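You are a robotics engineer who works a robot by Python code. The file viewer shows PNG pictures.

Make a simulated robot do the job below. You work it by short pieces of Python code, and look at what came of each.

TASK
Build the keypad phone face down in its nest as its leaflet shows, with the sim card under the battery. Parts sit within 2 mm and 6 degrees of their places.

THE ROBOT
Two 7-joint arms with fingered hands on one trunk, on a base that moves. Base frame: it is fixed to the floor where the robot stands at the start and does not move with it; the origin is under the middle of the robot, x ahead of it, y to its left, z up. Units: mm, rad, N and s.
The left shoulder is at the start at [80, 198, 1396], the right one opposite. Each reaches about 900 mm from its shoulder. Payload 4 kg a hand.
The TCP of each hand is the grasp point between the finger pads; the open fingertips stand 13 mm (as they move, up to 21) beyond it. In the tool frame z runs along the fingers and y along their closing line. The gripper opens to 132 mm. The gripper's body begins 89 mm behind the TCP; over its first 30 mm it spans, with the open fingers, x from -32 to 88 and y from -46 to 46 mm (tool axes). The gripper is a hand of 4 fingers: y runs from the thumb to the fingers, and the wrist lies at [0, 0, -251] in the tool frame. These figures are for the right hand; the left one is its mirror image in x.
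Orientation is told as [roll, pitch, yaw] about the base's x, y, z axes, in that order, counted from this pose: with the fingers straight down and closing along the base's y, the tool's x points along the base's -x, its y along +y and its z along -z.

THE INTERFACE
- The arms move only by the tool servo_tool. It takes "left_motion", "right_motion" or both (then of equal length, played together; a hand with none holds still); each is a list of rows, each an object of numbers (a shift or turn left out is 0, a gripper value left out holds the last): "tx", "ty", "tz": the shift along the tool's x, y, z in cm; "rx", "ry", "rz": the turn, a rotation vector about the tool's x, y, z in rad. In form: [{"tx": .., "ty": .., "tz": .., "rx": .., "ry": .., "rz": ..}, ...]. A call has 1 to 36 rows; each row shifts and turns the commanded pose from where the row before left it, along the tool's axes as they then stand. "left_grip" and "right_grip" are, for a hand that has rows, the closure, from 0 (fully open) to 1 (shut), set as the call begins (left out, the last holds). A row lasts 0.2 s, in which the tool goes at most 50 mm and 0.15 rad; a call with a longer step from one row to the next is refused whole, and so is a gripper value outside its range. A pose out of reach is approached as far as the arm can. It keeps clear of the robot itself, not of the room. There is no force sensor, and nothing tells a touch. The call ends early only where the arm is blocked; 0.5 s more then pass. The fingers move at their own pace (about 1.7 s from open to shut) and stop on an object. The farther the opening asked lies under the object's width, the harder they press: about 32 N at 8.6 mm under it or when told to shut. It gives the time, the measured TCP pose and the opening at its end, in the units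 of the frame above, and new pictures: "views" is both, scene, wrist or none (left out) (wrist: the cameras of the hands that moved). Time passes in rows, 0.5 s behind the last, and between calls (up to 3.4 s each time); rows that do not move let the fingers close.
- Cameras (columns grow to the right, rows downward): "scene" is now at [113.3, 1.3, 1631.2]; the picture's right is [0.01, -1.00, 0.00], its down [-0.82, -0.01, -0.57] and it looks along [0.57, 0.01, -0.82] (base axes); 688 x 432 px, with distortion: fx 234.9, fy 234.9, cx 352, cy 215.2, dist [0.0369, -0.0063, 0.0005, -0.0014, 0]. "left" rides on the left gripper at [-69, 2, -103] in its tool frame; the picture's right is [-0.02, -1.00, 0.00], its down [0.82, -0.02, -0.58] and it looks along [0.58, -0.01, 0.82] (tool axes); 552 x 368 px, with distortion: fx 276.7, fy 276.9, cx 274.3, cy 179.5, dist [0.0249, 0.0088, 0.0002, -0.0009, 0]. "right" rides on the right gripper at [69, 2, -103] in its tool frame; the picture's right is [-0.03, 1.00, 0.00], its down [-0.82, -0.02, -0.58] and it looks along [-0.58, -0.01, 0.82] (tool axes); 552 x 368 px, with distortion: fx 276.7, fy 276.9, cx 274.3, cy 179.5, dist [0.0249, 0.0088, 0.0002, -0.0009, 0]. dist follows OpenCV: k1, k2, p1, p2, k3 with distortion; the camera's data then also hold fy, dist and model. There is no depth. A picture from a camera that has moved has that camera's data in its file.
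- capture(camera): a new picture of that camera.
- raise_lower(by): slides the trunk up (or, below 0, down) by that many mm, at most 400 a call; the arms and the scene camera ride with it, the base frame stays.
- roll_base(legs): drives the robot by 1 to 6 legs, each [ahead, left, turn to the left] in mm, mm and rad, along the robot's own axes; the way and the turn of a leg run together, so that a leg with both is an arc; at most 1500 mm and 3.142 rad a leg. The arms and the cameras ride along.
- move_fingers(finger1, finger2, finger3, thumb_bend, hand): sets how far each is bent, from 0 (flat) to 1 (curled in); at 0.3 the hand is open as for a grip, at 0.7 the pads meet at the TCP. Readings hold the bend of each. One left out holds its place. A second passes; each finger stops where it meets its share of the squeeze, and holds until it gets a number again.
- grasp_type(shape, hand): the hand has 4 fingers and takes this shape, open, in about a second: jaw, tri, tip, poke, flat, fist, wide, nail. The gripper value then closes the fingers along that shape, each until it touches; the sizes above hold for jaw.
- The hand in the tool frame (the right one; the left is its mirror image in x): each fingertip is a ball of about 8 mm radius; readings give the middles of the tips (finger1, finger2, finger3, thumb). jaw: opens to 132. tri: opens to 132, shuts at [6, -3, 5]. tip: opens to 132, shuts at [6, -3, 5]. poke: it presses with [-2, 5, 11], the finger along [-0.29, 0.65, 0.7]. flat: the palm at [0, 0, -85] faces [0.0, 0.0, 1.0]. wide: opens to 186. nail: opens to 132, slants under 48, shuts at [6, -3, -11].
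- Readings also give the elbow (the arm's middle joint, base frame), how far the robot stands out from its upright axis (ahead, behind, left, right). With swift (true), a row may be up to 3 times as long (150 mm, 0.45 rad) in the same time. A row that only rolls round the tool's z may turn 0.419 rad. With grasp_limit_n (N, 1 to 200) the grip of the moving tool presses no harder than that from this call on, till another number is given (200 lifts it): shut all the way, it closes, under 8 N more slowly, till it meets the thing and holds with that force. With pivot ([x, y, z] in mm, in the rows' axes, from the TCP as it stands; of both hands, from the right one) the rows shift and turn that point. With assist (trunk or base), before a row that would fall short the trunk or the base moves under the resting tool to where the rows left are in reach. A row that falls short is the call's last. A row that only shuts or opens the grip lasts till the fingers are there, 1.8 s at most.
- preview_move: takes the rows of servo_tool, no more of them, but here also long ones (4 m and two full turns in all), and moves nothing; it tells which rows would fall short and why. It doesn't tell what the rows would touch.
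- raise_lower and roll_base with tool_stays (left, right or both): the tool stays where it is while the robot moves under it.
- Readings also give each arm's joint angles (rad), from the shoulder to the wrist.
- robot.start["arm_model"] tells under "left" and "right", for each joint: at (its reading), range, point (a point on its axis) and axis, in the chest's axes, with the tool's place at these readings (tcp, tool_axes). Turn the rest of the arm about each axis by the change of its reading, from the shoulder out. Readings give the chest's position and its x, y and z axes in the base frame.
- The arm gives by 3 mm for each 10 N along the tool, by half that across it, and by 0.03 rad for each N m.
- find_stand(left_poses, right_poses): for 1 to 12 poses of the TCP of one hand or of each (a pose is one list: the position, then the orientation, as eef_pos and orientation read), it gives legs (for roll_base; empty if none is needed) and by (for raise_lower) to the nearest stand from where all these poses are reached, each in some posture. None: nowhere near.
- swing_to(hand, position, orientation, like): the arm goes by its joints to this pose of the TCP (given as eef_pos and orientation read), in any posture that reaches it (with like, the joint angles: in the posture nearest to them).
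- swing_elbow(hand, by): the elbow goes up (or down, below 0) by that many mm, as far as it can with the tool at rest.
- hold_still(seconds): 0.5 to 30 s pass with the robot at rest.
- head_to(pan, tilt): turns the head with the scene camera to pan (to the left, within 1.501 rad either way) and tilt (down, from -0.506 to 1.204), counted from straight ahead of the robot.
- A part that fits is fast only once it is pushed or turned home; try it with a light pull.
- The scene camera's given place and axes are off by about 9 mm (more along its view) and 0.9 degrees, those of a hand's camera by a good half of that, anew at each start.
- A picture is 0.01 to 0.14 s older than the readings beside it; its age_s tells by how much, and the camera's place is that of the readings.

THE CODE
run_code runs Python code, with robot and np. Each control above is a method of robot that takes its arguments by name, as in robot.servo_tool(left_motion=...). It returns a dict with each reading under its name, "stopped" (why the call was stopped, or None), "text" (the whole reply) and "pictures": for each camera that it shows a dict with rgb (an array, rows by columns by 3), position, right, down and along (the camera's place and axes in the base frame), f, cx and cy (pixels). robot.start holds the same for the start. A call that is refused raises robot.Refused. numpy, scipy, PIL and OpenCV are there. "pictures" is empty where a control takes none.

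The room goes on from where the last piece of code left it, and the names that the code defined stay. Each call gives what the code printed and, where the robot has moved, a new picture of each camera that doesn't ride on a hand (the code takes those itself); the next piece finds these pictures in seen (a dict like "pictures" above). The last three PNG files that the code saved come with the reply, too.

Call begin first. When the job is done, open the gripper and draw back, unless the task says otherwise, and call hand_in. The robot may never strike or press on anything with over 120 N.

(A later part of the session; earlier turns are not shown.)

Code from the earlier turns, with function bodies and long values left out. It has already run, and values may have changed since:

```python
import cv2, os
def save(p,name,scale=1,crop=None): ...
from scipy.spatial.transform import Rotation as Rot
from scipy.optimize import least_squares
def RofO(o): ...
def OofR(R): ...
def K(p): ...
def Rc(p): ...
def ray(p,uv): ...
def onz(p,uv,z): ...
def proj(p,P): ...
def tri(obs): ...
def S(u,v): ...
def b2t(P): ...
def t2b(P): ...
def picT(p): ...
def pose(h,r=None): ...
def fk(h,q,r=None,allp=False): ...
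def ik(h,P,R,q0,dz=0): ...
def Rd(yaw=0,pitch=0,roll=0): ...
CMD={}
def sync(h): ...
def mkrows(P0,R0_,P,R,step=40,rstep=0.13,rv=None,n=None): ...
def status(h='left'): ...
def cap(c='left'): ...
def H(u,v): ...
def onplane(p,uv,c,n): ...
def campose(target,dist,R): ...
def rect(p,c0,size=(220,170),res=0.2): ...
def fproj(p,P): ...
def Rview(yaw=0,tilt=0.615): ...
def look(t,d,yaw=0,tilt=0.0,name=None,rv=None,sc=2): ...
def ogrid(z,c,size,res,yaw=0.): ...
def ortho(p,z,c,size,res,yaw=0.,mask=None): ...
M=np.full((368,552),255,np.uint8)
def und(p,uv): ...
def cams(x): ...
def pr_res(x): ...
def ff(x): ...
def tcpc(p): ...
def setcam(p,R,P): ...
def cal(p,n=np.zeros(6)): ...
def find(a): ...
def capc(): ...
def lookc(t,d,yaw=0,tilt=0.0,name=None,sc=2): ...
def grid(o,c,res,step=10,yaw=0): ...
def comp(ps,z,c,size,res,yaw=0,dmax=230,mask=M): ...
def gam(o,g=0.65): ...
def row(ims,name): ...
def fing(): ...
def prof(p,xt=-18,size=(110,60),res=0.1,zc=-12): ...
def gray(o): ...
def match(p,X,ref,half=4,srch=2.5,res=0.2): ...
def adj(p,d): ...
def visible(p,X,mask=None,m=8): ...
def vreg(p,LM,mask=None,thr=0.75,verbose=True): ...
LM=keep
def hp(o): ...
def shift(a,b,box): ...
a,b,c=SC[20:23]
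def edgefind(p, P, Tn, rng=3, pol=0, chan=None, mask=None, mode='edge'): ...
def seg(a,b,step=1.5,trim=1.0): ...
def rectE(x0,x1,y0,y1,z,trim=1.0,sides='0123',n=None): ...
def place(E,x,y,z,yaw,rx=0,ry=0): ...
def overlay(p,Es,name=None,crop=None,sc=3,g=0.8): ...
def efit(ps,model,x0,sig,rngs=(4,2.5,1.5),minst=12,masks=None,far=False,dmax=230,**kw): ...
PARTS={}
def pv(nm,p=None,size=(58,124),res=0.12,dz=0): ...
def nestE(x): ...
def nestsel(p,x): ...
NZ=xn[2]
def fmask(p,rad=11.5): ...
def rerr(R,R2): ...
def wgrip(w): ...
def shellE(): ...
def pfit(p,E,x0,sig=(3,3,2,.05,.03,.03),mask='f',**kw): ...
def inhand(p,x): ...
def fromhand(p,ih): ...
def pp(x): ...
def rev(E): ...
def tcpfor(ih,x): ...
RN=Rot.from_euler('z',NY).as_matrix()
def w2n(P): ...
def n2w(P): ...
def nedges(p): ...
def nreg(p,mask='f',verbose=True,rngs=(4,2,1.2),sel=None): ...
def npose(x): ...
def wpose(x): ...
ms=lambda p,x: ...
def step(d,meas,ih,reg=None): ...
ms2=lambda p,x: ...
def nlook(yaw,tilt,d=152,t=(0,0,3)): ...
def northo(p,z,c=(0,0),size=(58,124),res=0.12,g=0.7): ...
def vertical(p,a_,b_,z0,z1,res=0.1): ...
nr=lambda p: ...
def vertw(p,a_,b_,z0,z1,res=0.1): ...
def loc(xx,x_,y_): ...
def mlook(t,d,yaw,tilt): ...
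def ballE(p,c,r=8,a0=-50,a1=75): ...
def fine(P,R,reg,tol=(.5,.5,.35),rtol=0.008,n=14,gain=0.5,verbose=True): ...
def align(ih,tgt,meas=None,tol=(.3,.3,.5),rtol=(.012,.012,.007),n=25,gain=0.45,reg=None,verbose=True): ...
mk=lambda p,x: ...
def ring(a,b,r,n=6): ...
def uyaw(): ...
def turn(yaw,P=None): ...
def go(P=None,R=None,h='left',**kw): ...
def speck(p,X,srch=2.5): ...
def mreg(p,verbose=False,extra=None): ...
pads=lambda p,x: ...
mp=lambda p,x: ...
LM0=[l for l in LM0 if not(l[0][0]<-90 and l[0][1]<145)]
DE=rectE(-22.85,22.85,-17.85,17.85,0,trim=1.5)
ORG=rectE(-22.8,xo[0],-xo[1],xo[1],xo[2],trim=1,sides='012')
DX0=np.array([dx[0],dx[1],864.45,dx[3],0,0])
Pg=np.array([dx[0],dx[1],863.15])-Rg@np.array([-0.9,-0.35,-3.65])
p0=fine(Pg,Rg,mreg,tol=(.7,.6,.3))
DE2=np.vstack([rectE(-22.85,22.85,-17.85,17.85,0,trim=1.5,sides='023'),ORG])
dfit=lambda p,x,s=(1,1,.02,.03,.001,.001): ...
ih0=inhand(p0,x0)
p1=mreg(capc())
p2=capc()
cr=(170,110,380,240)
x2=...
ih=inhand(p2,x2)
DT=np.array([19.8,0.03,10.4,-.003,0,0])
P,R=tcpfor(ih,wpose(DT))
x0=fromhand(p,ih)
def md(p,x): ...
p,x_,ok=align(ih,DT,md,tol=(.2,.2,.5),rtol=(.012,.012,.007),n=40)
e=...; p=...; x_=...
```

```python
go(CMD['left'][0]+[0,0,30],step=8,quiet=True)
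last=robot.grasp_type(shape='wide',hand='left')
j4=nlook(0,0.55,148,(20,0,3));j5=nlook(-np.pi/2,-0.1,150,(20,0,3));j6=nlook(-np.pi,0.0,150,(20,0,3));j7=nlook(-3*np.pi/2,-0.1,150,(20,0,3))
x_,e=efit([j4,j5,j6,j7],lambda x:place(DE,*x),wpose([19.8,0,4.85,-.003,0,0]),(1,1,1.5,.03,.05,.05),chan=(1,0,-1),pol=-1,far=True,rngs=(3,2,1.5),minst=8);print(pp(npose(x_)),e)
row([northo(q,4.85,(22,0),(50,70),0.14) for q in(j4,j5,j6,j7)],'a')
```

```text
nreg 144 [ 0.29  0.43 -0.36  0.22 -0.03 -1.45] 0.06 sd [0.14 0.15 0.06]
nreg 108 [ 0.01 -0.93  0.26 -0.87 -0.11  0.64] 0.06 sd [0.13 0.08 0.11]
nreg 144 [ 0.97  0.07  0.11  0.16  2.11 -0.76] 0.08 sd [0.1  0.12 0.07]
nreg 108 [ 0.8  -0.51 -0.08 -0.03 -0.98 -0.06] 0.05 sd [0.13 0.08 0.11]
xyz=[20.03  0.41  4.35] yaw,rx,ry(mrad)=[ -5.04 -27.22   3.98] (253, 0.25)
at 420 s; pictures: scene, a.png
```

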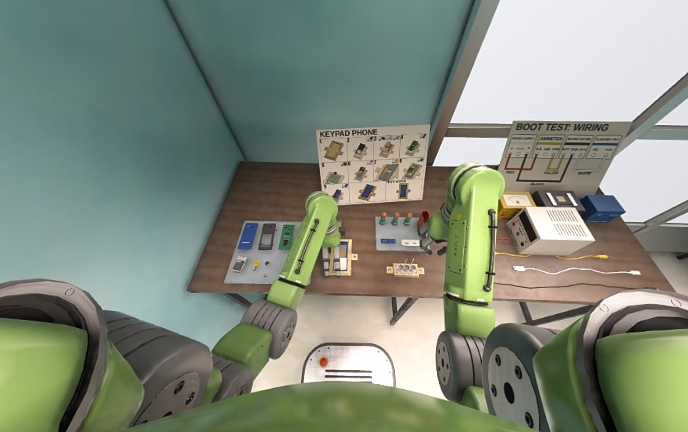

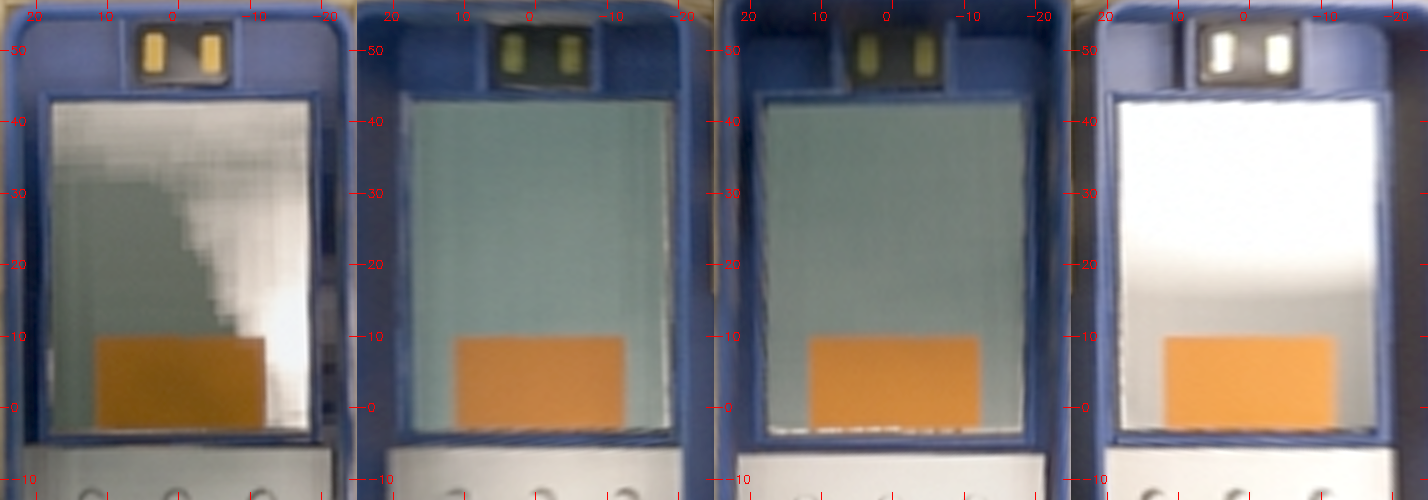

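```python
go(CMD['left'][0]+[0,0,35],quiet=True);turn(-np.pi,[0,150,925])
px=PARTS['pcb']
LMP=[l for l in LM if abs(l[0][1]-px[1])<21 and abs(l[0][0]-px[0])<53 and l[0][2]>861]
zz=np.array([l[0][2] for l in LMP]);print(len(LMP),np.percentile(zz,[10,30,50,70]))
d1=mlook([10,185,863],150,-np.pi,0.5)
xp,e=efit([d1,a,c,b],lambda x:place(rectE(-x[4]/2,x[4]/2,-x[5]/2,x[5]/2,0,n=20,trim=6),*x[:4]),[*px[:2],862.65,px[3],107.8,43.9],[2,2,.05,.05,1,1],masks=M,far=True,chan=(-1,1,0),pol=-1);print(xp,xp[3],px,e)
PX0=np.array([xp[0],xp[1],862.65,xp[3],0,0])
def Tm(x): return Rot.from_euler('xyz',[x[4],x[5],x[3]]).as_matrix(),np.array(x[:3])
def texfit(p,LMs,X0,x,sig=(2,2,2,.03,.03,.03),mask='f',srch=2.5,thr=0.7):
    # part with landmarks LMs known at pose X0; find its pose near x
    mask=cv2.erode(fmask(p,9.5),np.ones((9,9),np.uint8)) if isinstance(mask,str) else mask
    R0_,t0=Tm(X0);x0=np.array(x,float);sig=np.array(sig)
    def virt(x):
        R,t=Tm(x);A=R0_@R.T;return setcam(p,A@Rc(p),A@(p['position']-t)+t0)
    pv_=virt(x0);Xs=[];U=[]
    for X,refs in LMs:
        if not visible(pv_,X,mask): continue
        d=(pv_['position']-X)/np.linalg.norm(pv_['position']-X)
        ref=max(refs,key=lambda r:(r['position']-X)@d/np.linalg.norm(r['position']-X)-np.linalg.norm(r['position']-X)/1000)
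        uv,s=match(pv_,X,ref,srch=srch)
        if s>thr: Xs.append(X);U.append(uv)
    Xs=np.array(Xs);U=np.array(U);z=np.zeros(6)
    for sc_ in(1.5,0.25):
        def f(z):
            e=(fproj(virt(x0+z*sig),Xs)-U)/sc_;n2=(e*e).sum(1,keepdims=True)+1e-12
            return np.r_[(e*np.sqrt(np.log1p(n2)/n2)).ravel(),z]
        z=least_squares(f,z).x
    er=np.linalg.norm(fproj(virt(x0+z*sig),Xs)-U,axis=1)
    return x0+z*sig,(len(Xs),round(float(np.median(er)),2))
print(pp(texfit(d1,LMP,PX0,PX0,mask=M)[0]))
last=robot.grasp_type(shape='nail',hand='left')
Rg=Rd(-np.pi+PX0[3]);Pg=np.array([*PX0[:2],861.5])-Rg@np.array([-0.9,-0.35,-3.5])
go(Pg+[0,0,28],Rg,grip=wgrip(41.5),wait=8);fing()
p=fine(Pg+[0,0,5],Rg,mreg,tol=(.8,.8,1))
p0=fine(Pg,Rg,mreg,tol=(.8,.5,.25),n=20);mreg(capc(),True)
overlay(p0,[],'a',(130,20,420,310),3.5)
```

```text
71 [862.69 862.77 862.83 862.87]
mreg 87 79 [-0.56  0.03 -0.69  0.92  0.11  0.19] 0.16
[ 10.17 184.77 862.55  -0.01 107.63  43.72] -0.006024202762214014 [ 10.25 184.82 862.47  -0.01 107.7   43.83] (217, 0.13)
xyz=[ 10.19 184.77 862.63] yaw,rx,ry(mrad)=[-6.65 -6.36  1.23]
left P=[ 12.38 185.48 884.  ] rpy=[0.001, -0.001, 3.139] w=41.4 err=[ 1.31  1.07 -2.  ] rerr=[-0.001, 0.001, 0.003] q=[0.105, 0.021, 0.653, 1.065, 0.752, -2.159, -0.93] stop=None
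nail 41.4 [0.62, 0.62, 0.62, 0.45] [[-17.7, 29.3, -11.1], [18.0, 29.1, -10.7], [17.9, -28.0, -10.8], [-18.9, -29.3, -11.7]]
  fine 0 [ -0.81  -1.01 -21.07] [ 1.07 -1.26 -3.13]
  fine 1 [ 0.82  0.35 -0.51] [ 0.66 -1.33 -2.72]
  fine 2 [-0.07  0.16 -0.07] [ 0.13 -0.52 -3.15]
  fine 0 [-0.07  0.16 -5.07] [ 0.13 -0.54 -3.13]
  fine 1 [ 0.13 -0.91 -0.98] [ 1.66 -1.75 -3.89]
  fine 2 [ 0.01  0.01 -0.32] [ 0.82 -1.66 -3.15]
  fine 3 [-0.07 -0.05 -0.39] [ 0.91 -1.53 -3.1 ]
  fine 4 [ 0.11 -0.07  0.44] [ 0.6  -1.33 -3.12]
  fine 5 [-0.03 -0.23 -0.34] [ 0.32 -0.79 -3.64]
  fine 6 [-0.1  -0.24 -0.41] [ 0.37 -0.58 -3.65]
  fine 7 [-0.12 -0.23 -0.41] [ 0.43 -0.54 -3.6 ]
  fine 8 [-0.11 -0.24 -0.39] [ 0.4  -0.62 -3.61]
  fine 9 [ 0.02 -0.32  0.39] [ 0.45 -0.12 -3.37]
  fine 10 [-0.05 -0.28  0.3 ] [ 0.39  0.22 -3.28]
  fine 11 [-0.05  0.7  -0.08] [ 1.28 -0.73 -3.15]
  fine 12 [ 0.    0.64 -0.  ] [ 1.54 -0.71 -3.3 ]
  fine 13 [0.   0.66 0.  ] [ 1.56 -0.7  -3.26]
  fine 14 [ 0.26 -0.33  0.85] [ 1.77 -1.2  -3.33]
  fine 15 [0.1  0.41 0.52] [ 0.83 -0.   -3.16]
  fine 16 [-0.19  0.41 -0.54] [ 0.59 -0.88 -3.34]
  fine 17 [-0.17  0.34 -0.58] [ 0.53 -0.83 -3.43]
  fine 18 [-0.   -0.76  0.24] [ 0.96 -0.73 -3.81]
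  fine 19 [-0.11  0.11 -0.15] [ 1.35 -0.65 -3.3 ]
mreg 59 54 [ 0.5  -0.97  0.16  0.98  0.   -0.32] 0.17
at 443 s; pictures: scene, a.png
```

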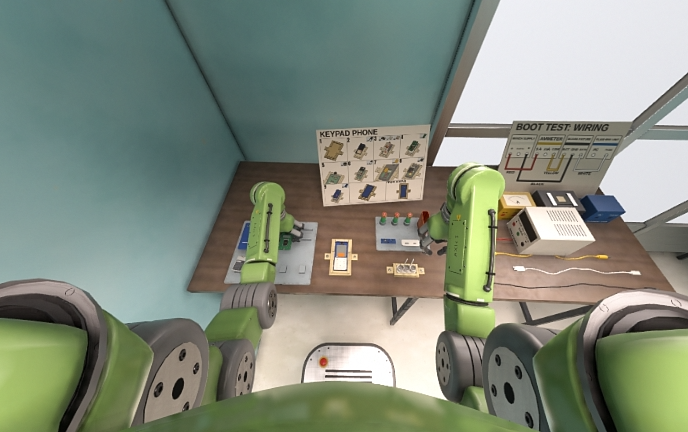

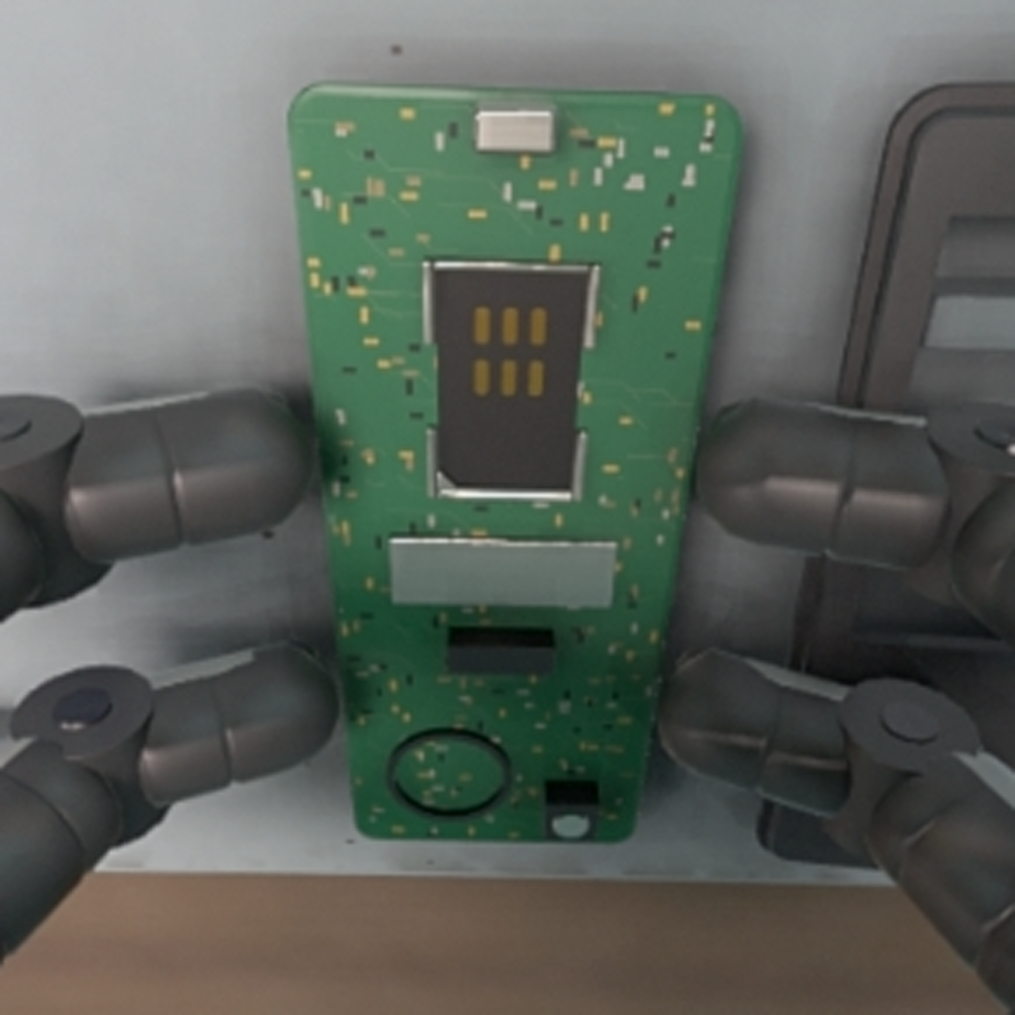

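```python
ih0=inhand(p0,PX0);print(ih0[0])
go(grip=1,lim=5,wait=6,quiet=True);fing()
p1=capc();x_,e=texfit(p1,LMP,PX0,fromhand(p1,ih0));print(pp(x_),e,inhand(p1,x_)[0])
go(CMD['left'][0]+[0,0,16],step=5,wait=1,quiet=True);fing()
p2=capc();x_,e=texfit(p2,LMP,PX0,fromhand(p2,ih0));print(pp(x_),e);ih=inhand(p2,x_);print(ih[0])
LM0=[l for l in LM0 if not any(l is k for k in LMP) and not(abs(l[0][1]-px[1])<24 and abs(l[0][0]-px[0])<56)]
if abs(ih[0]-ih0[0]).max()<2:
    BT=np.array([0.15,0.08,10.2,-.003,0,0]);P,R=tcpfor(ih,wpose(BT))
    go(CMD['left'][0]+[0,0,12],step=8,quiet=True);go(P+[0,0,22],R,step=25,quiet=True);go(P+[0,0,4],R,step=6,wait=2)
    p=nreg(capc());x0=fromhand(p,ih);x_,e=texfit(p,LMP,PX0,x0);print(pp(npose(x_)),e,'pred',pp(npose(x0)))
    overlay(p,[p['nE']],'a',(130,0,420,290),3.5)
```

```text
[-1.01 -0.46 -4.5 ]
nail 42.2 [0.63, 0.69, 0.59, 0.4] [[-17.6, 27.1, -11.1], [18.3, 19.4, -9.6], [17.4, -31.3, -9.4], [-19.0, -32.3, -10.7]]
xyz=[ 10.28 185.06 863.61] yaw,rx,ry(mrad)=[-34.26   2.23   9.41] (4, 1.69) [-1.18 -1.24 -4.14]
nail 40.5 [0.68, 0.68, 0.61, 0.43] [[-18.3, 21.0, -12.4], [18.2, 20.5, -8.3], [19.0, -29.7, -10.0], [-19.0, -29.4, -9.6]]
xyz=[ 11.35 184.42 877.26] yaw,rx,ry(mrad)=[-15.43   0.04  -0.81] (2, 2.53)
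[-1.09 -0.48 -4.39]
left P=[-61.68 -22.37 867.8 ] rpy=[0.003, -0.002, 3.141] w=40.5 err=[-0.08  2.13 -1.1 ] rerr=[-0.002, 0.002, -0.003] q=[-0.415, -0.166, 0.737, 1.152, 0.74, -2.133, -0.426] stop=None
nreg 74 [0.45 0.76 0.32 0.24 0.76 0.52] 0.14 sd [0.1  0.13 0.07]
xyz=[-0.74  4.09 13.12] yaw,rx,ry(mrad)=[ 24.03 -22.73  10.67] (10, 0.23) pred xyz=[-0.95  0.29 13.84] yaw,rx,ry(mrad)=[-7.95 -4.2   1.14]
at 450 s; pictures: scene, a.png
```

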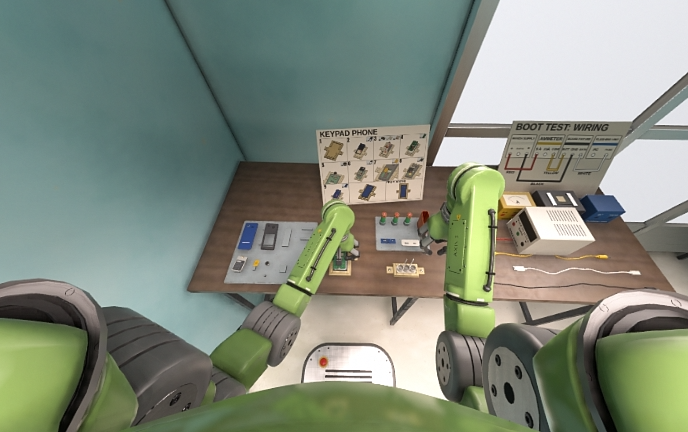

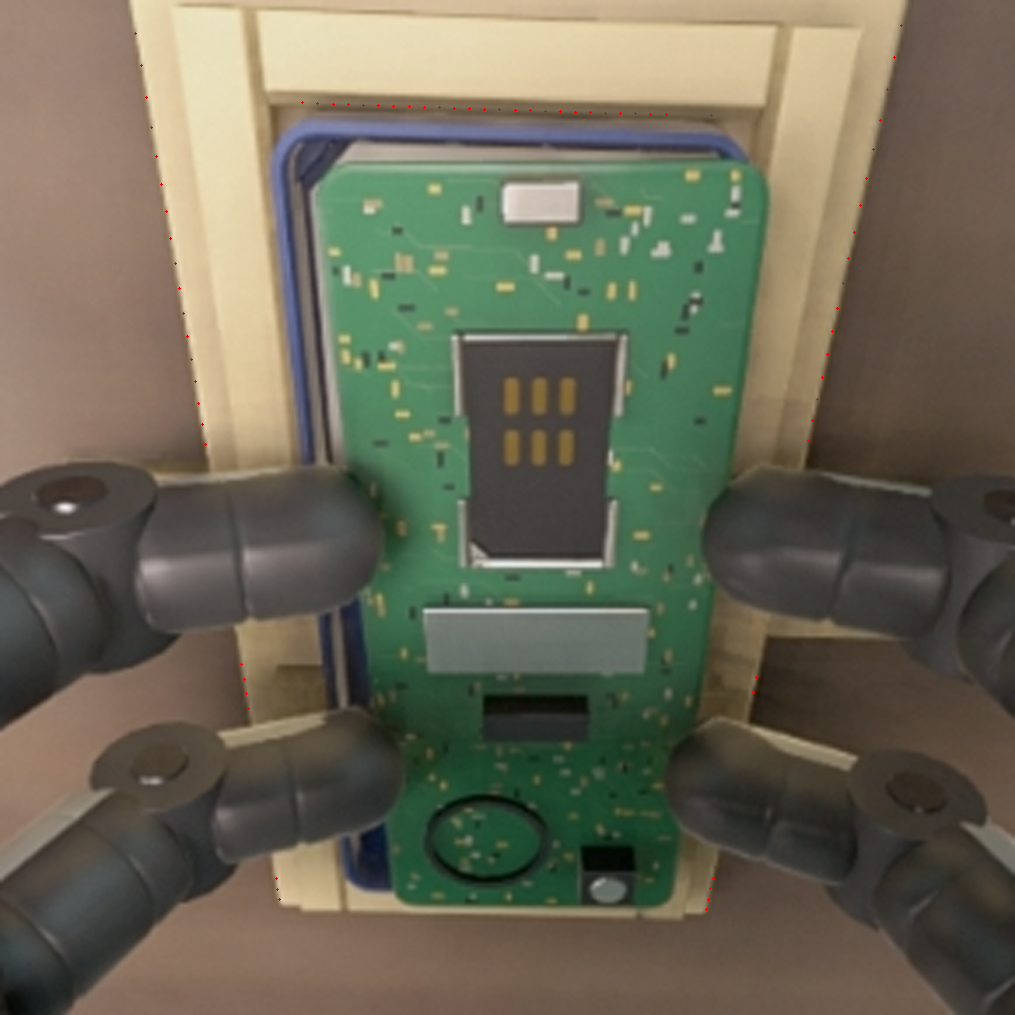

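```python
for q in (p1,p2,p):
    x0=fromhand(q,ih0)+[0,4,0,0,0,0]
    x_,e=texfit(q,LMP,PX0,x0,srch=4);x_,e=texfit(q,LMP,PX0,x_);print(pp(x_),e,inhand(q,x_)[0])
ih=inhand(p,x_);fing()
cr=(150,10,400,280)
row([overlay(p1,[],crop=cr,sc=2.8),overlay(p2,[],crop=cr,sc=2.8)],'a')
```

```text
xyz=[ 10.54 189.73 863.37] yaw,rx,ry(mrad)=[22.78 -2.94  1.29] (54, 0.16) [-0.94 -5.91 -3.9 ]
xyz=[ 11.53 188.63 876.58] yaw,rx,ry(mrad)=[24.06 10.45  5.25] (53, 0.17) [-0.92 -4.69 -3.71]
xyz=[-63.54 -19.63 872.25] yaw,rx,ry(mrad)=[27.05  9.37  7.05] (50, 0.18) [-0.84 -4.66 -3.74]
nail 40.5 [0.68, 0.68, 0.61, 0.43] [[-18.3, 21.0, -12.4], [18.2, 20.5, -8.3], [19.0, -29.7, -10.0], [-19.0, -29.4, -9.6]]
at 450 s; pictures: a.png
```

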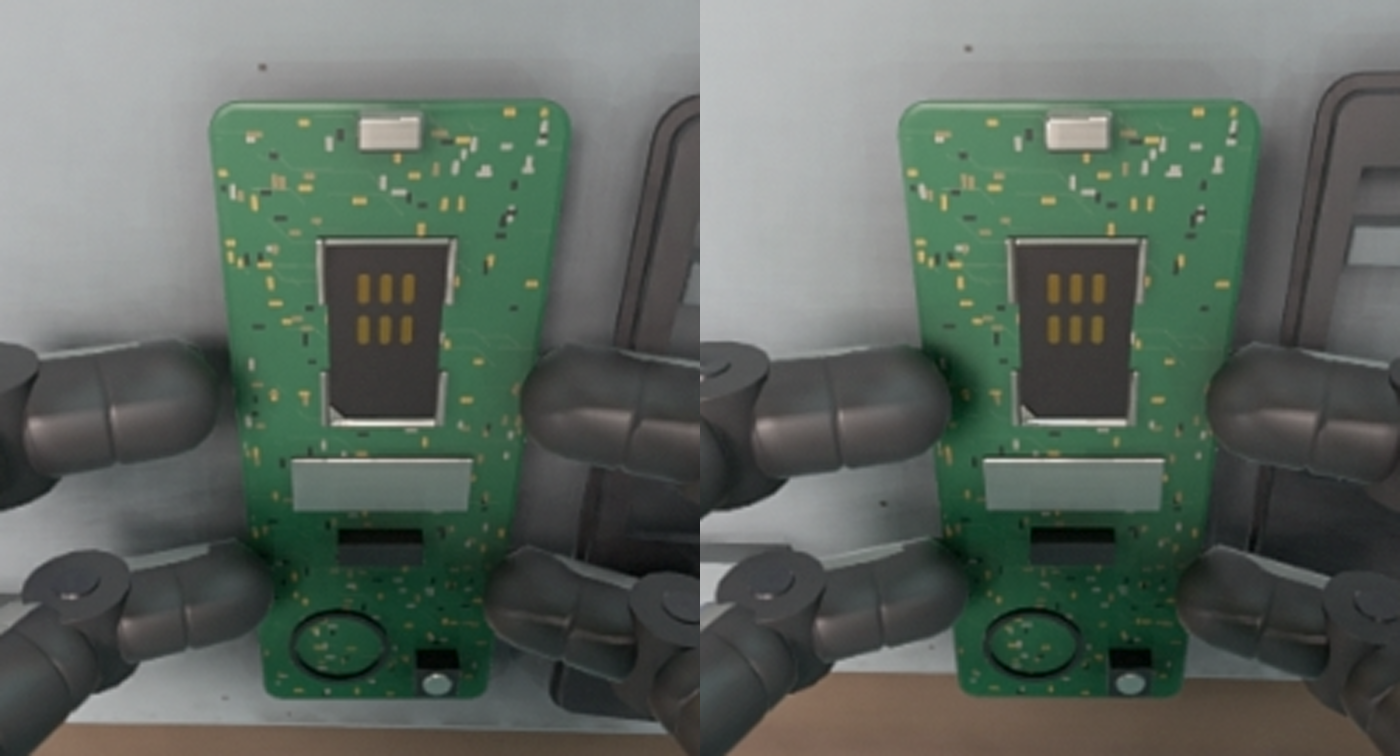

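```python
def mb(p,x): return texfit(p,LMP,PX0,x,sig=(1,1,1,.02,.02,.02),srch=1.5)[0]
BT=np.array([0.15,0.08,11.2,-.003,0,0])
p,x_,ok=align(ih,BT,mb,tol=(.35,.35,.6),rtol=(.010,.007,.005),n=20)
print(inhand(p,x_)[0]);fing()
overlay(p,[p['nE']],'a',(130,0,420,290),3.5)
```

```text
al 0 xyz=[-0.73  4.47 13.18] yaw,rx,ry(mrad)=[32.98  9.37  7.27] cmdz 9.8 tcpz 9.4
  al 1 xyz=[ 1.25 -0.29 11.75] yaw,rx,ry(mrad)=[ 5.01 -2.84 16.87] cmdz 8.0 tcpz 8.4
  al 2 xyz=[-0.42  0.17 11.71] yaw,rx,ry(mrad)=[ 7.08  4.33 -6.71] cmdz 7.8 tcpz 8.6
  al 3 xyz=[ 1.79  0.64 11.41] yaw,rx,ry(mrad)=[-2.84  5.63 -6.15] cmdz 7.6 tcpz 8.3
  al 4 xyz=[-1.76  0.38 11.67] yaw,rx,ry(mrad)=[-1.61  3.83 -6.14] cmdz 7.6 tcpz 8.6
  al 5 xyz=[ 0.18 -0.13 12.14] yaw,rx,ry(mrad)=[-2.11  5.41 -6.03] cmdz 7.4 tcpz 9.0
  al 6 xyz=[ 0.35 -0.66 11.59] yaw,rx,ry(mrad)=[-1.93  5.36  1.43] cmdz 6.9 tcpz 8.5
  al 7 xyz=[ 0.29 -0.59 11.56] yaw,rx,ry(mrad)=[-1.89  5.    0.79] cmdz 6.8 tcpz 8.4
  al 8 xyz=[ 0.28 -0.48 11.42] yaw,rx,ry(mrad)=[-2.49  4.36  0.11] cmdz 6.6 tcpz 8.3
  al 9 xyz=[-0.61  0.38 11.33] yaw,rx,ry(mrad)=[-3.55  2.98  0.2 ] cmdz 6.6 tcpz 8.2
  al 10 xyz=[ 1.12  0.31 11.23] yaw,rx,ry(mrad)=[-3.06  3.96  0.19] cmdz 6.6 tcpz 8.1
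  al 11 xyz=[ 1.08  0.42 11.21] yaw,rx,ry(mrad)=[-3.18  3.92  0.07] cmdz 6.6 tcpz 8.1
  al 12 xyz=[ 0.6  0.1 11.2] yaw,rx,ry(mrad)=[-1.54  2.93 -0.13] cmdz 6.6 tcpz 8.0
  al 13 xyz=[ 0.53  0.07 11.19] yaw,rx,ry(mrad)=[-1.23  3.11 -0.03] cmdz 6.6 tcpz 8.1
  al 14 xyz=[-0.42 -0.22 11.34] yaw,rx,ry(mrad)=[-1.26  3.24  1.95] cmdz 6.6 tcpz 8.2
  al 15 xyz=[ 0.36 -0.5  11.2 ] yaw,rx,ry(mrad)=[-1.38  3.23  1.47] cmdz 6.6 tcpz 8.0
  al 16 xyz=[ 0.34 -0.42 11.15] yaw,rx,ry(mrad)=[-2.84  3.31  0.06] cmdz 6.6 tcpz 8.0
  al 17 xyz=[-0.38 -0.17 11.12] yaw,rx,ry(mrad)=[-2.2   2.77  0.35] cmdz 6.6 tcpz 8.0
  al 18 xyz=[-0.31 -0.31 11.07] yaw,rx,ry(mrad)=[-1.86  3.12  0.2 ] cmdz 6.6 tcpz 7.9
  al 19 xyz=[-0.24 -0.19 11.08] yaw,rx,ry(mrad)=[-2.41  2.79  0.3 ] cmdz 6.6 tcpz 7.9
  not converged
[-1.53 -3.8  -3.23]
nail 27.4 [0.72, 0.66, 0.63, 0.47] [[-17.8, 14.8, -13.6], [18.1, 21.4, -7.5], [17.9, -26.6, -10.5], [-19.1, -25.8, -9.8]]
at 461 s; pictures: scene, a.png
```

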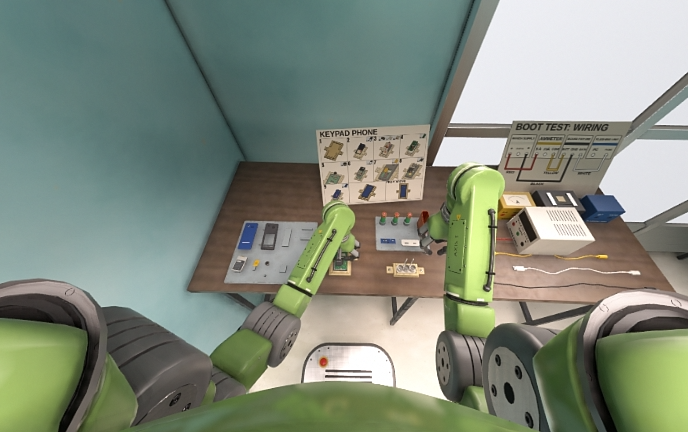

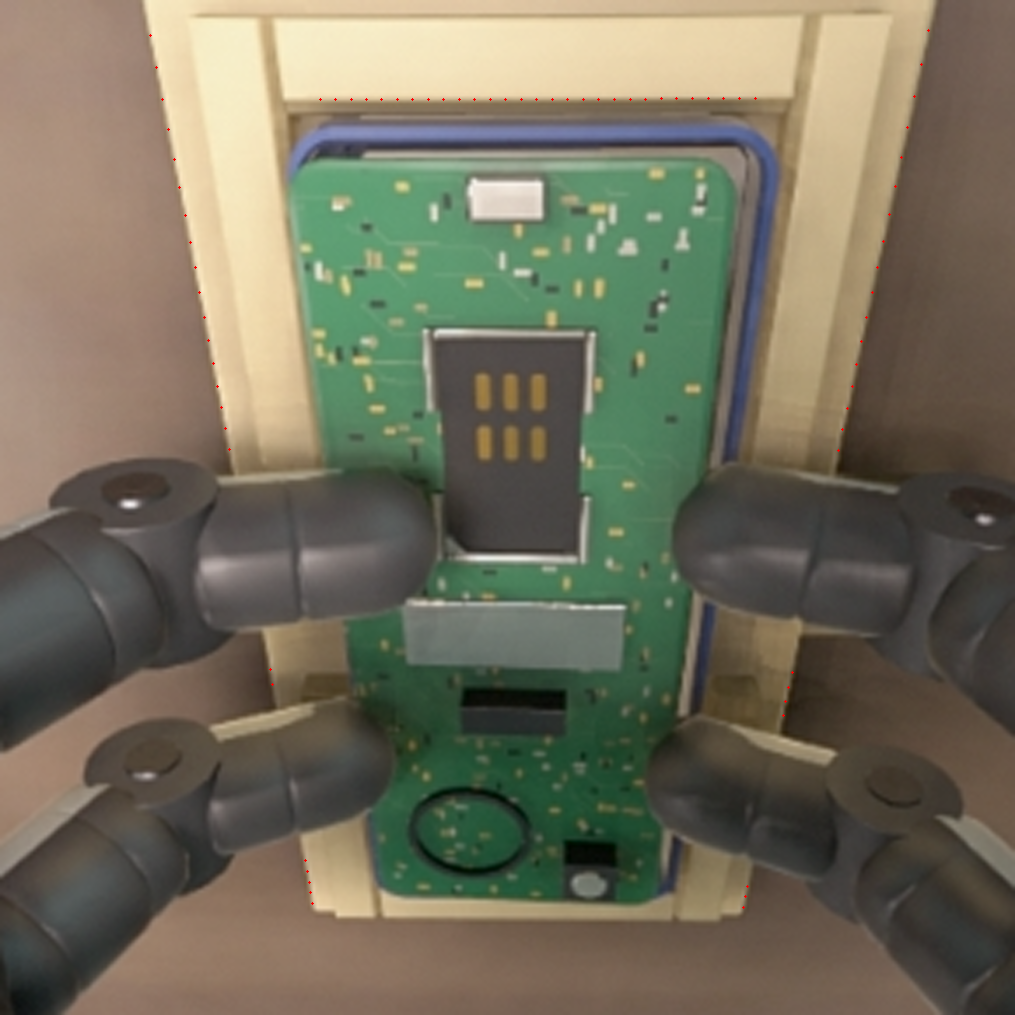

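```python
def texfit2(p,LMs,X0,x,yaws=(0,-.04,.04,-.08,.08),**kw):
    best=None
    for dy in yaws:
        try:
            y,e=texfit(p,LMs,X0,np.array(x)+[0,0,0,dy,0,0],srch=5,sig=(4,4,2,.05,.03,.03),**kw);y,e=texfit(p,LMs,X0,y,**kw)
        except Exception as ex: continue
        if e[1]<0.4 and e[0]>=15: return y,e
        if best is None or e[0]>best[1][0]: best=(y,e)
    return best
p=nreg(capc());x_,e=texfit2(p,LMP,PX0,x_);print(pp(npose(x_)),e,inhand(p,x_)[0],w2n(p['T'][0]))
PE=rectE(-53.85,53.85,-21.9,21.9,0,trim=4)
overlay(p,[place(PE,*x_)],'a',(130,0,420,290),3.5)
```

```text
nreg 77 [ 0.63 -0.68  0.21 -0.13  0.72 -0.54] 0.07 sd [0.09 0.13 0.07]
xyz=[ 0.48 -2.21 10.34] yaw,rx,ry(mrad)=[10.23 48.16  1.65] (48, 0.22) [-0.76 -1.81 -2.45] [ 1.21 -4.08  7.92]
at 461 s; pictures: a.png
```

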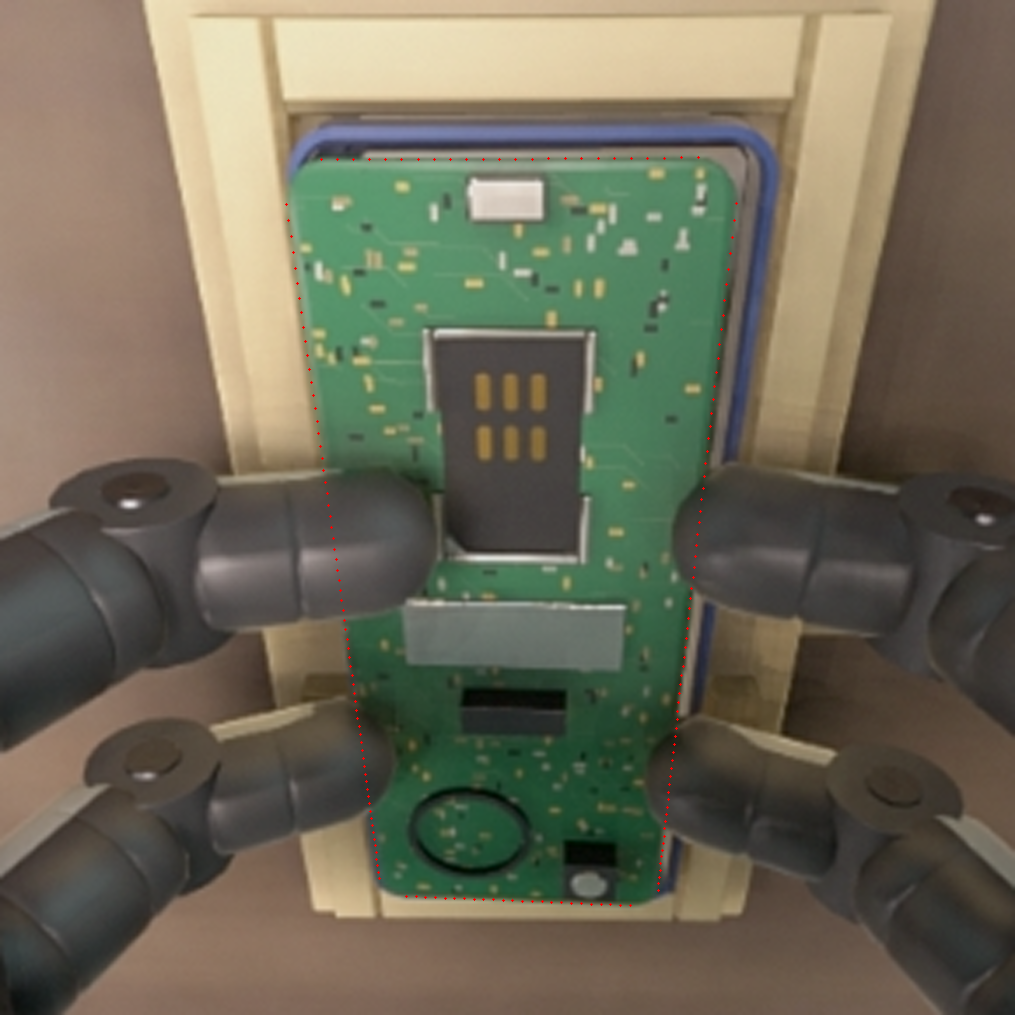

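```python
def bstep(d,dyaw=0,drx=0,dry=0):
    global p,x_,ih
    ih=inhand(p,x_);dR=Rot.from_rotvec([drx,dry,dyaw]).as_matrix();arm=p['T'][0]-x_[:3]
    go(CMD['left'][0]+RN@np.array(d,float)+dR@arm-arm,dR@CMD['left'][1],wait=1,step=3,quiet=True)
    p=nreg(capc(),verbose=False);x_,e=texfit2(p,LMP,PX0,fromhand(p,ih))
    print(pp(npose(x_)),e,'ih',inhand(p,x_)[0],'tcp',w2n(p['T'][0]),'cmdz %.1f'%(CMD['left'][0][2]-NZ),np.array(last['left_fingertips'])[:,1])
bstep([-0.2,2.2,0.5],-0.010)
for i in range(8):
    e=np.array([0.15,0.08,0,-.003,0,0])-npose(x_)
    if abs(e[0])<.35 and abs(e[1])<.35 and abs(e[3])<.005: break
    bstep([.45*e[0],.45*e[1],0],0.4*e[3])
overlay(p,[place(PE,*x_)],'a',(130,0,420,290),3.5)
```

```text
xyz=[0.68 1.46 9.87] yaw,rx,ry(mrad)=[ 0.56 50.87  4.21] (46, 0.21) ih [-0.77 -1.76 -2.44] tcp [ 1.4  -0.36  7.46] cmdz 7.1 [ 14.8  21.4 -26.6 -25.8]
xyz=[0.64 0.41 9.94] yaw,rx,ry(mrad)=[ 2.25 50.39  2.49] (46, 0.2) ih [-0.74 -1.8  -2.4 ] tcp [ 1.33 -1.45  7.57] cmdz 7.1 [ 14.8  21.4 -26.6 -25.8]
xyz=[0.58 0.51 9.94] yaw,rx,ry(mrad)=[ 2.18 50.22  2.75] (46, 0.2) ih [-0.74 -1.78 -2.41] tcp [ 1.27 -1.33  7.56] cmdz 7.1 [ 14.8  21.4 -26.6 -25.8]
xyz=[0.52 0.4  9.95] yaw,rx,ry(mrad)=[ 2.66 50.98  2.73] (46, 0.2) ih [-0.74 -1.8  -2.4 ] tcp [ 1.21 -1.46  7.58] cmdz 7.1 [ 14.8  21.4 -26.6 -25.8]
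xyz=[ 0.57 -0.53 10.17] yaw,rx,ry(mrad)=[-5.53 58.71  0.54] (46, 0.2) ih [-0.71 -1.84 -2.35] tcp [ 1.22 -2.41  7.83] cmdz 7.1 [ 14.8  21.4 -26.6 -25.8]
xyz=[-0.47 -0.1  10.24] yaw,rx,ry(mrad)=[-5.29 57.72  0.83] (46, 0.21) ih [-0.75 -1.79 -2.42] tcp [ 0.22 -1.94  7.84] cmdz 7.1 [ 14.8  21.4 -26.6 -25.8]
xyz=[ 0.13 -0.23 10.11] yaw,rx,ry(mrad)=[-5.7  55.6  -0.61] (46, 0.2) ih [-0.72 -1.84 -2.41] tcp [ 0.8  -2.11  7.72] cmdz 7.1 [ 14.8  21.4 -26.6 -25.8]
at 465 s; pictures: scene, a.png
```

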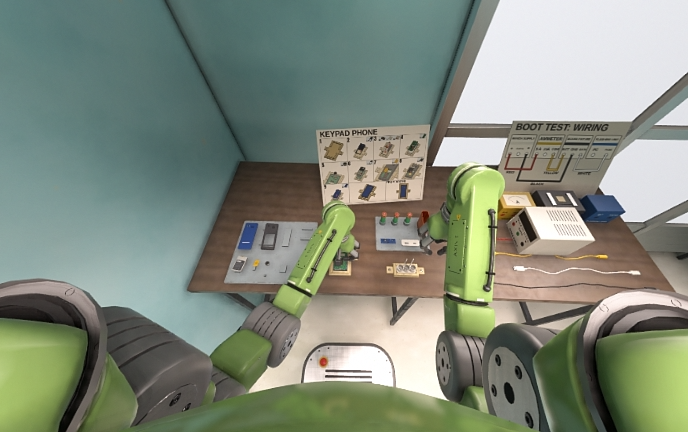

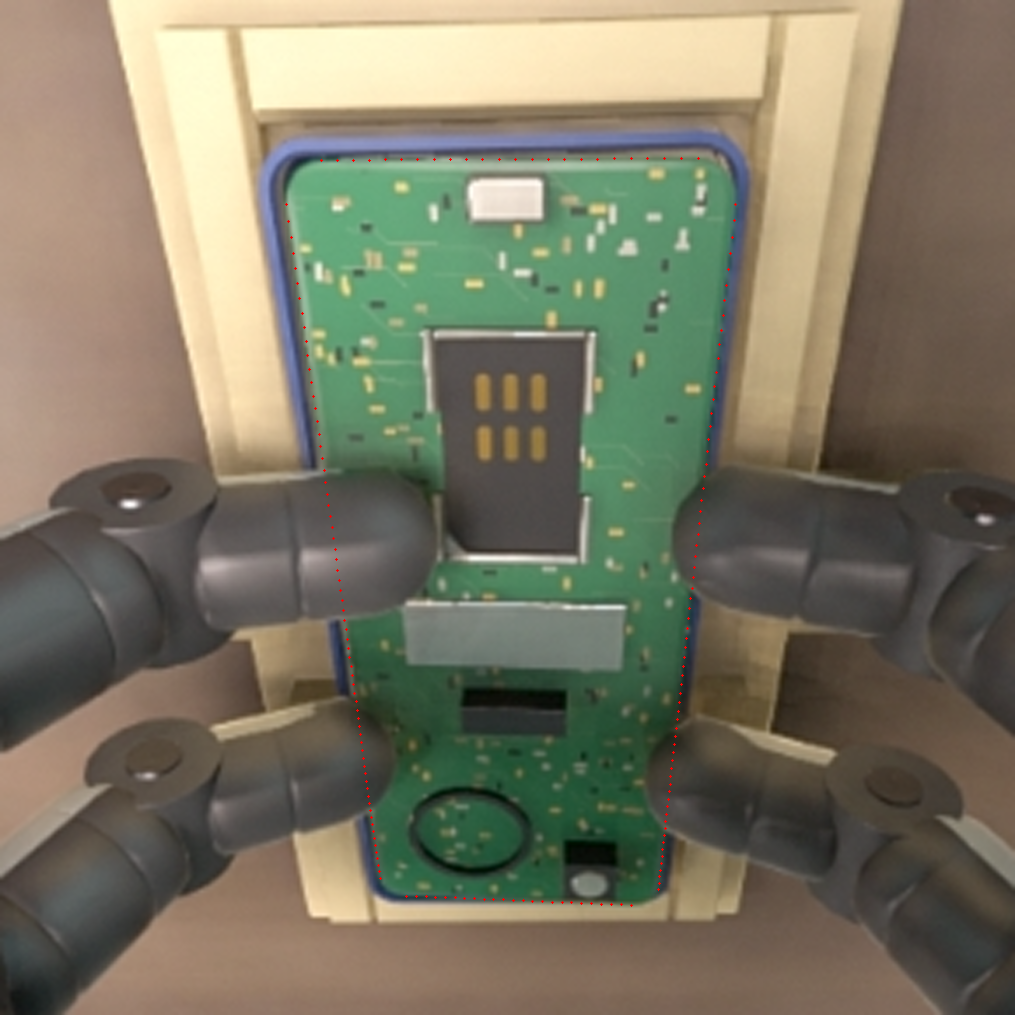

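```python
go(grip=wgrip(44),wait=6,quiet=True);fing()
p=nreg(capc());x_,e=texfit2(p,LMP,PX0,wpose([0.15,0,6.6,-.003,0,0]));print(pp(npose(x_)),e)
overlay(p,[place(PE,*x_)],'a',(130,0,420,290),3.5)
```

```text
nail 43.3 [0.6, 0.6, 0.6, 0.45] [[-18.4, 29.6, -10.6], [18.2, 29.7, -10.7], [17.9, -30.0, -9.9], [-19.4, -30.1, -11.0]]
nreg 81 [ 0.97 -0.54 -0.51 -0.11  0.81  0.8 ] 0.07 sd [0.08 0.12 0.07]
xyz=[ 0.42 -0.53  5.37] yaw,rx,ry(mrad)=[-2.66  0.2   2.2 ] (53, 0.17)
at 467 s; pictures: scene, a.png
```

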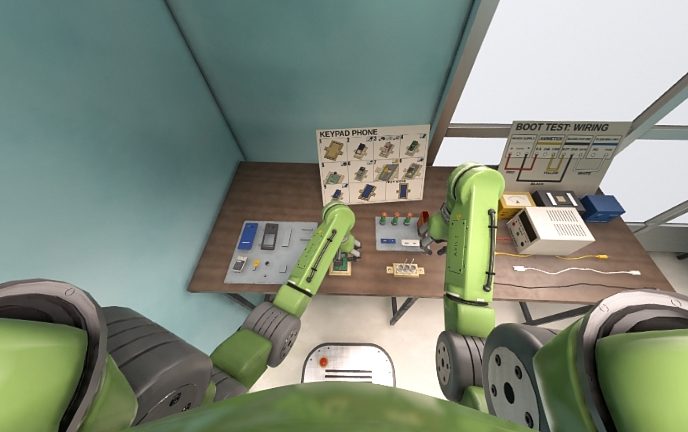

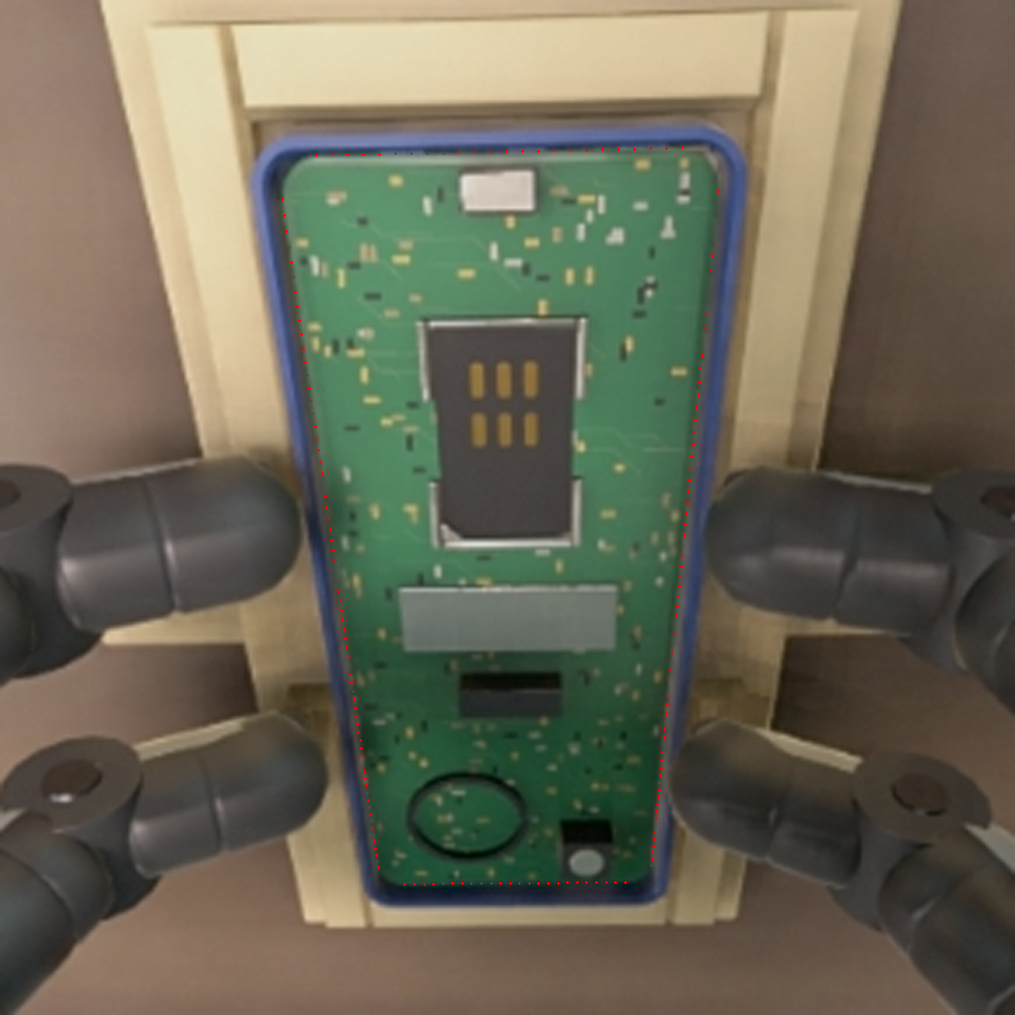

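```python
go(CMD['left'][0]+[0,0,30],step=8,quiet=True)
last=robot.grasp_type(shape='wide',hand='left')
g1=nlook(-np.pi,0.6,150,(30,0,6));g2=nlook(-np.pi,0.6,150,(-22,0,6));g3=nlook(-np.pi,-0.1,150,(5,0,6));g4=nlook(-np.pi/2,-0.15,150,(5,0,6))
xs=[]
for q in(g1,g2,g3,g4):
    x2,e=texfit2(q,LMP,PX0,x_,mask=M);print(pp(npose(x2)),e);xs.append(npose(x2))
PN=np.mean(xs,0)
row([northo(q,PN[2],(38,-2),(44,36),0.09) for q in(g1,g3,g4)],'a')
row([northo(q,PN[2]+0.6,(-24,0),(30,40),0.065) for q in(g2,g3,g4)],'b')
go(CMD['left'][0]+[0,0,35],quiet=True);turn(-np.pi,[-30,150,925])
m1=mlook([-20,250,863],200,-np.pi,0.3);save(m1,'c.png',2)
```

```text
nreg 168 [-0.03 -0.79 -0.06  0.17 -0.27 -0.14] 0.06 sd [0.14 0.15 0.05]
nreg 168 [ 1.8  -0.03 -0.19  0.21  1.64 -0.59] 0.08 sd [0.14 0.15 0.05]
nreg 178 [0.75 0.04 0.08 0.27 0.07 1.48] 0.07 sd [0.07 0.11 0.08]
nreg 128 [-0.06  0.39 -0.51 -0.06 -1.05  0.49] 0.05 sd [0.11 0.08 0.12]
xyz=[ 0.36 -0.47  5.7 ] yaw,rx,ry(mrad)=[-2.52 -0.87  1.  ] (43, 0.17)
xyz=[ 0.27 -0.44  5.65] yaw,rx,ry(mrad)=[-3.41 -9.81  0.99] (53, 0.16)
xyz=[ 0.37 -0.52  5.34] yaw,rx,ry(mrad)=[-3.02 -1.08 -0.88] (59, 0.15)
xyz=[ 0.28 -0.29  5.34] yaw,rx,ry(mrad)=[-2.55 -2.96 -1.14] (54, 0.21)
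mreg 27 27 [ 0.48 -0.33 -0.22 -0.06 -0.28 -0.19] 0.11
at 484 s; pictures: scene, a.png, b.png, c.png
```

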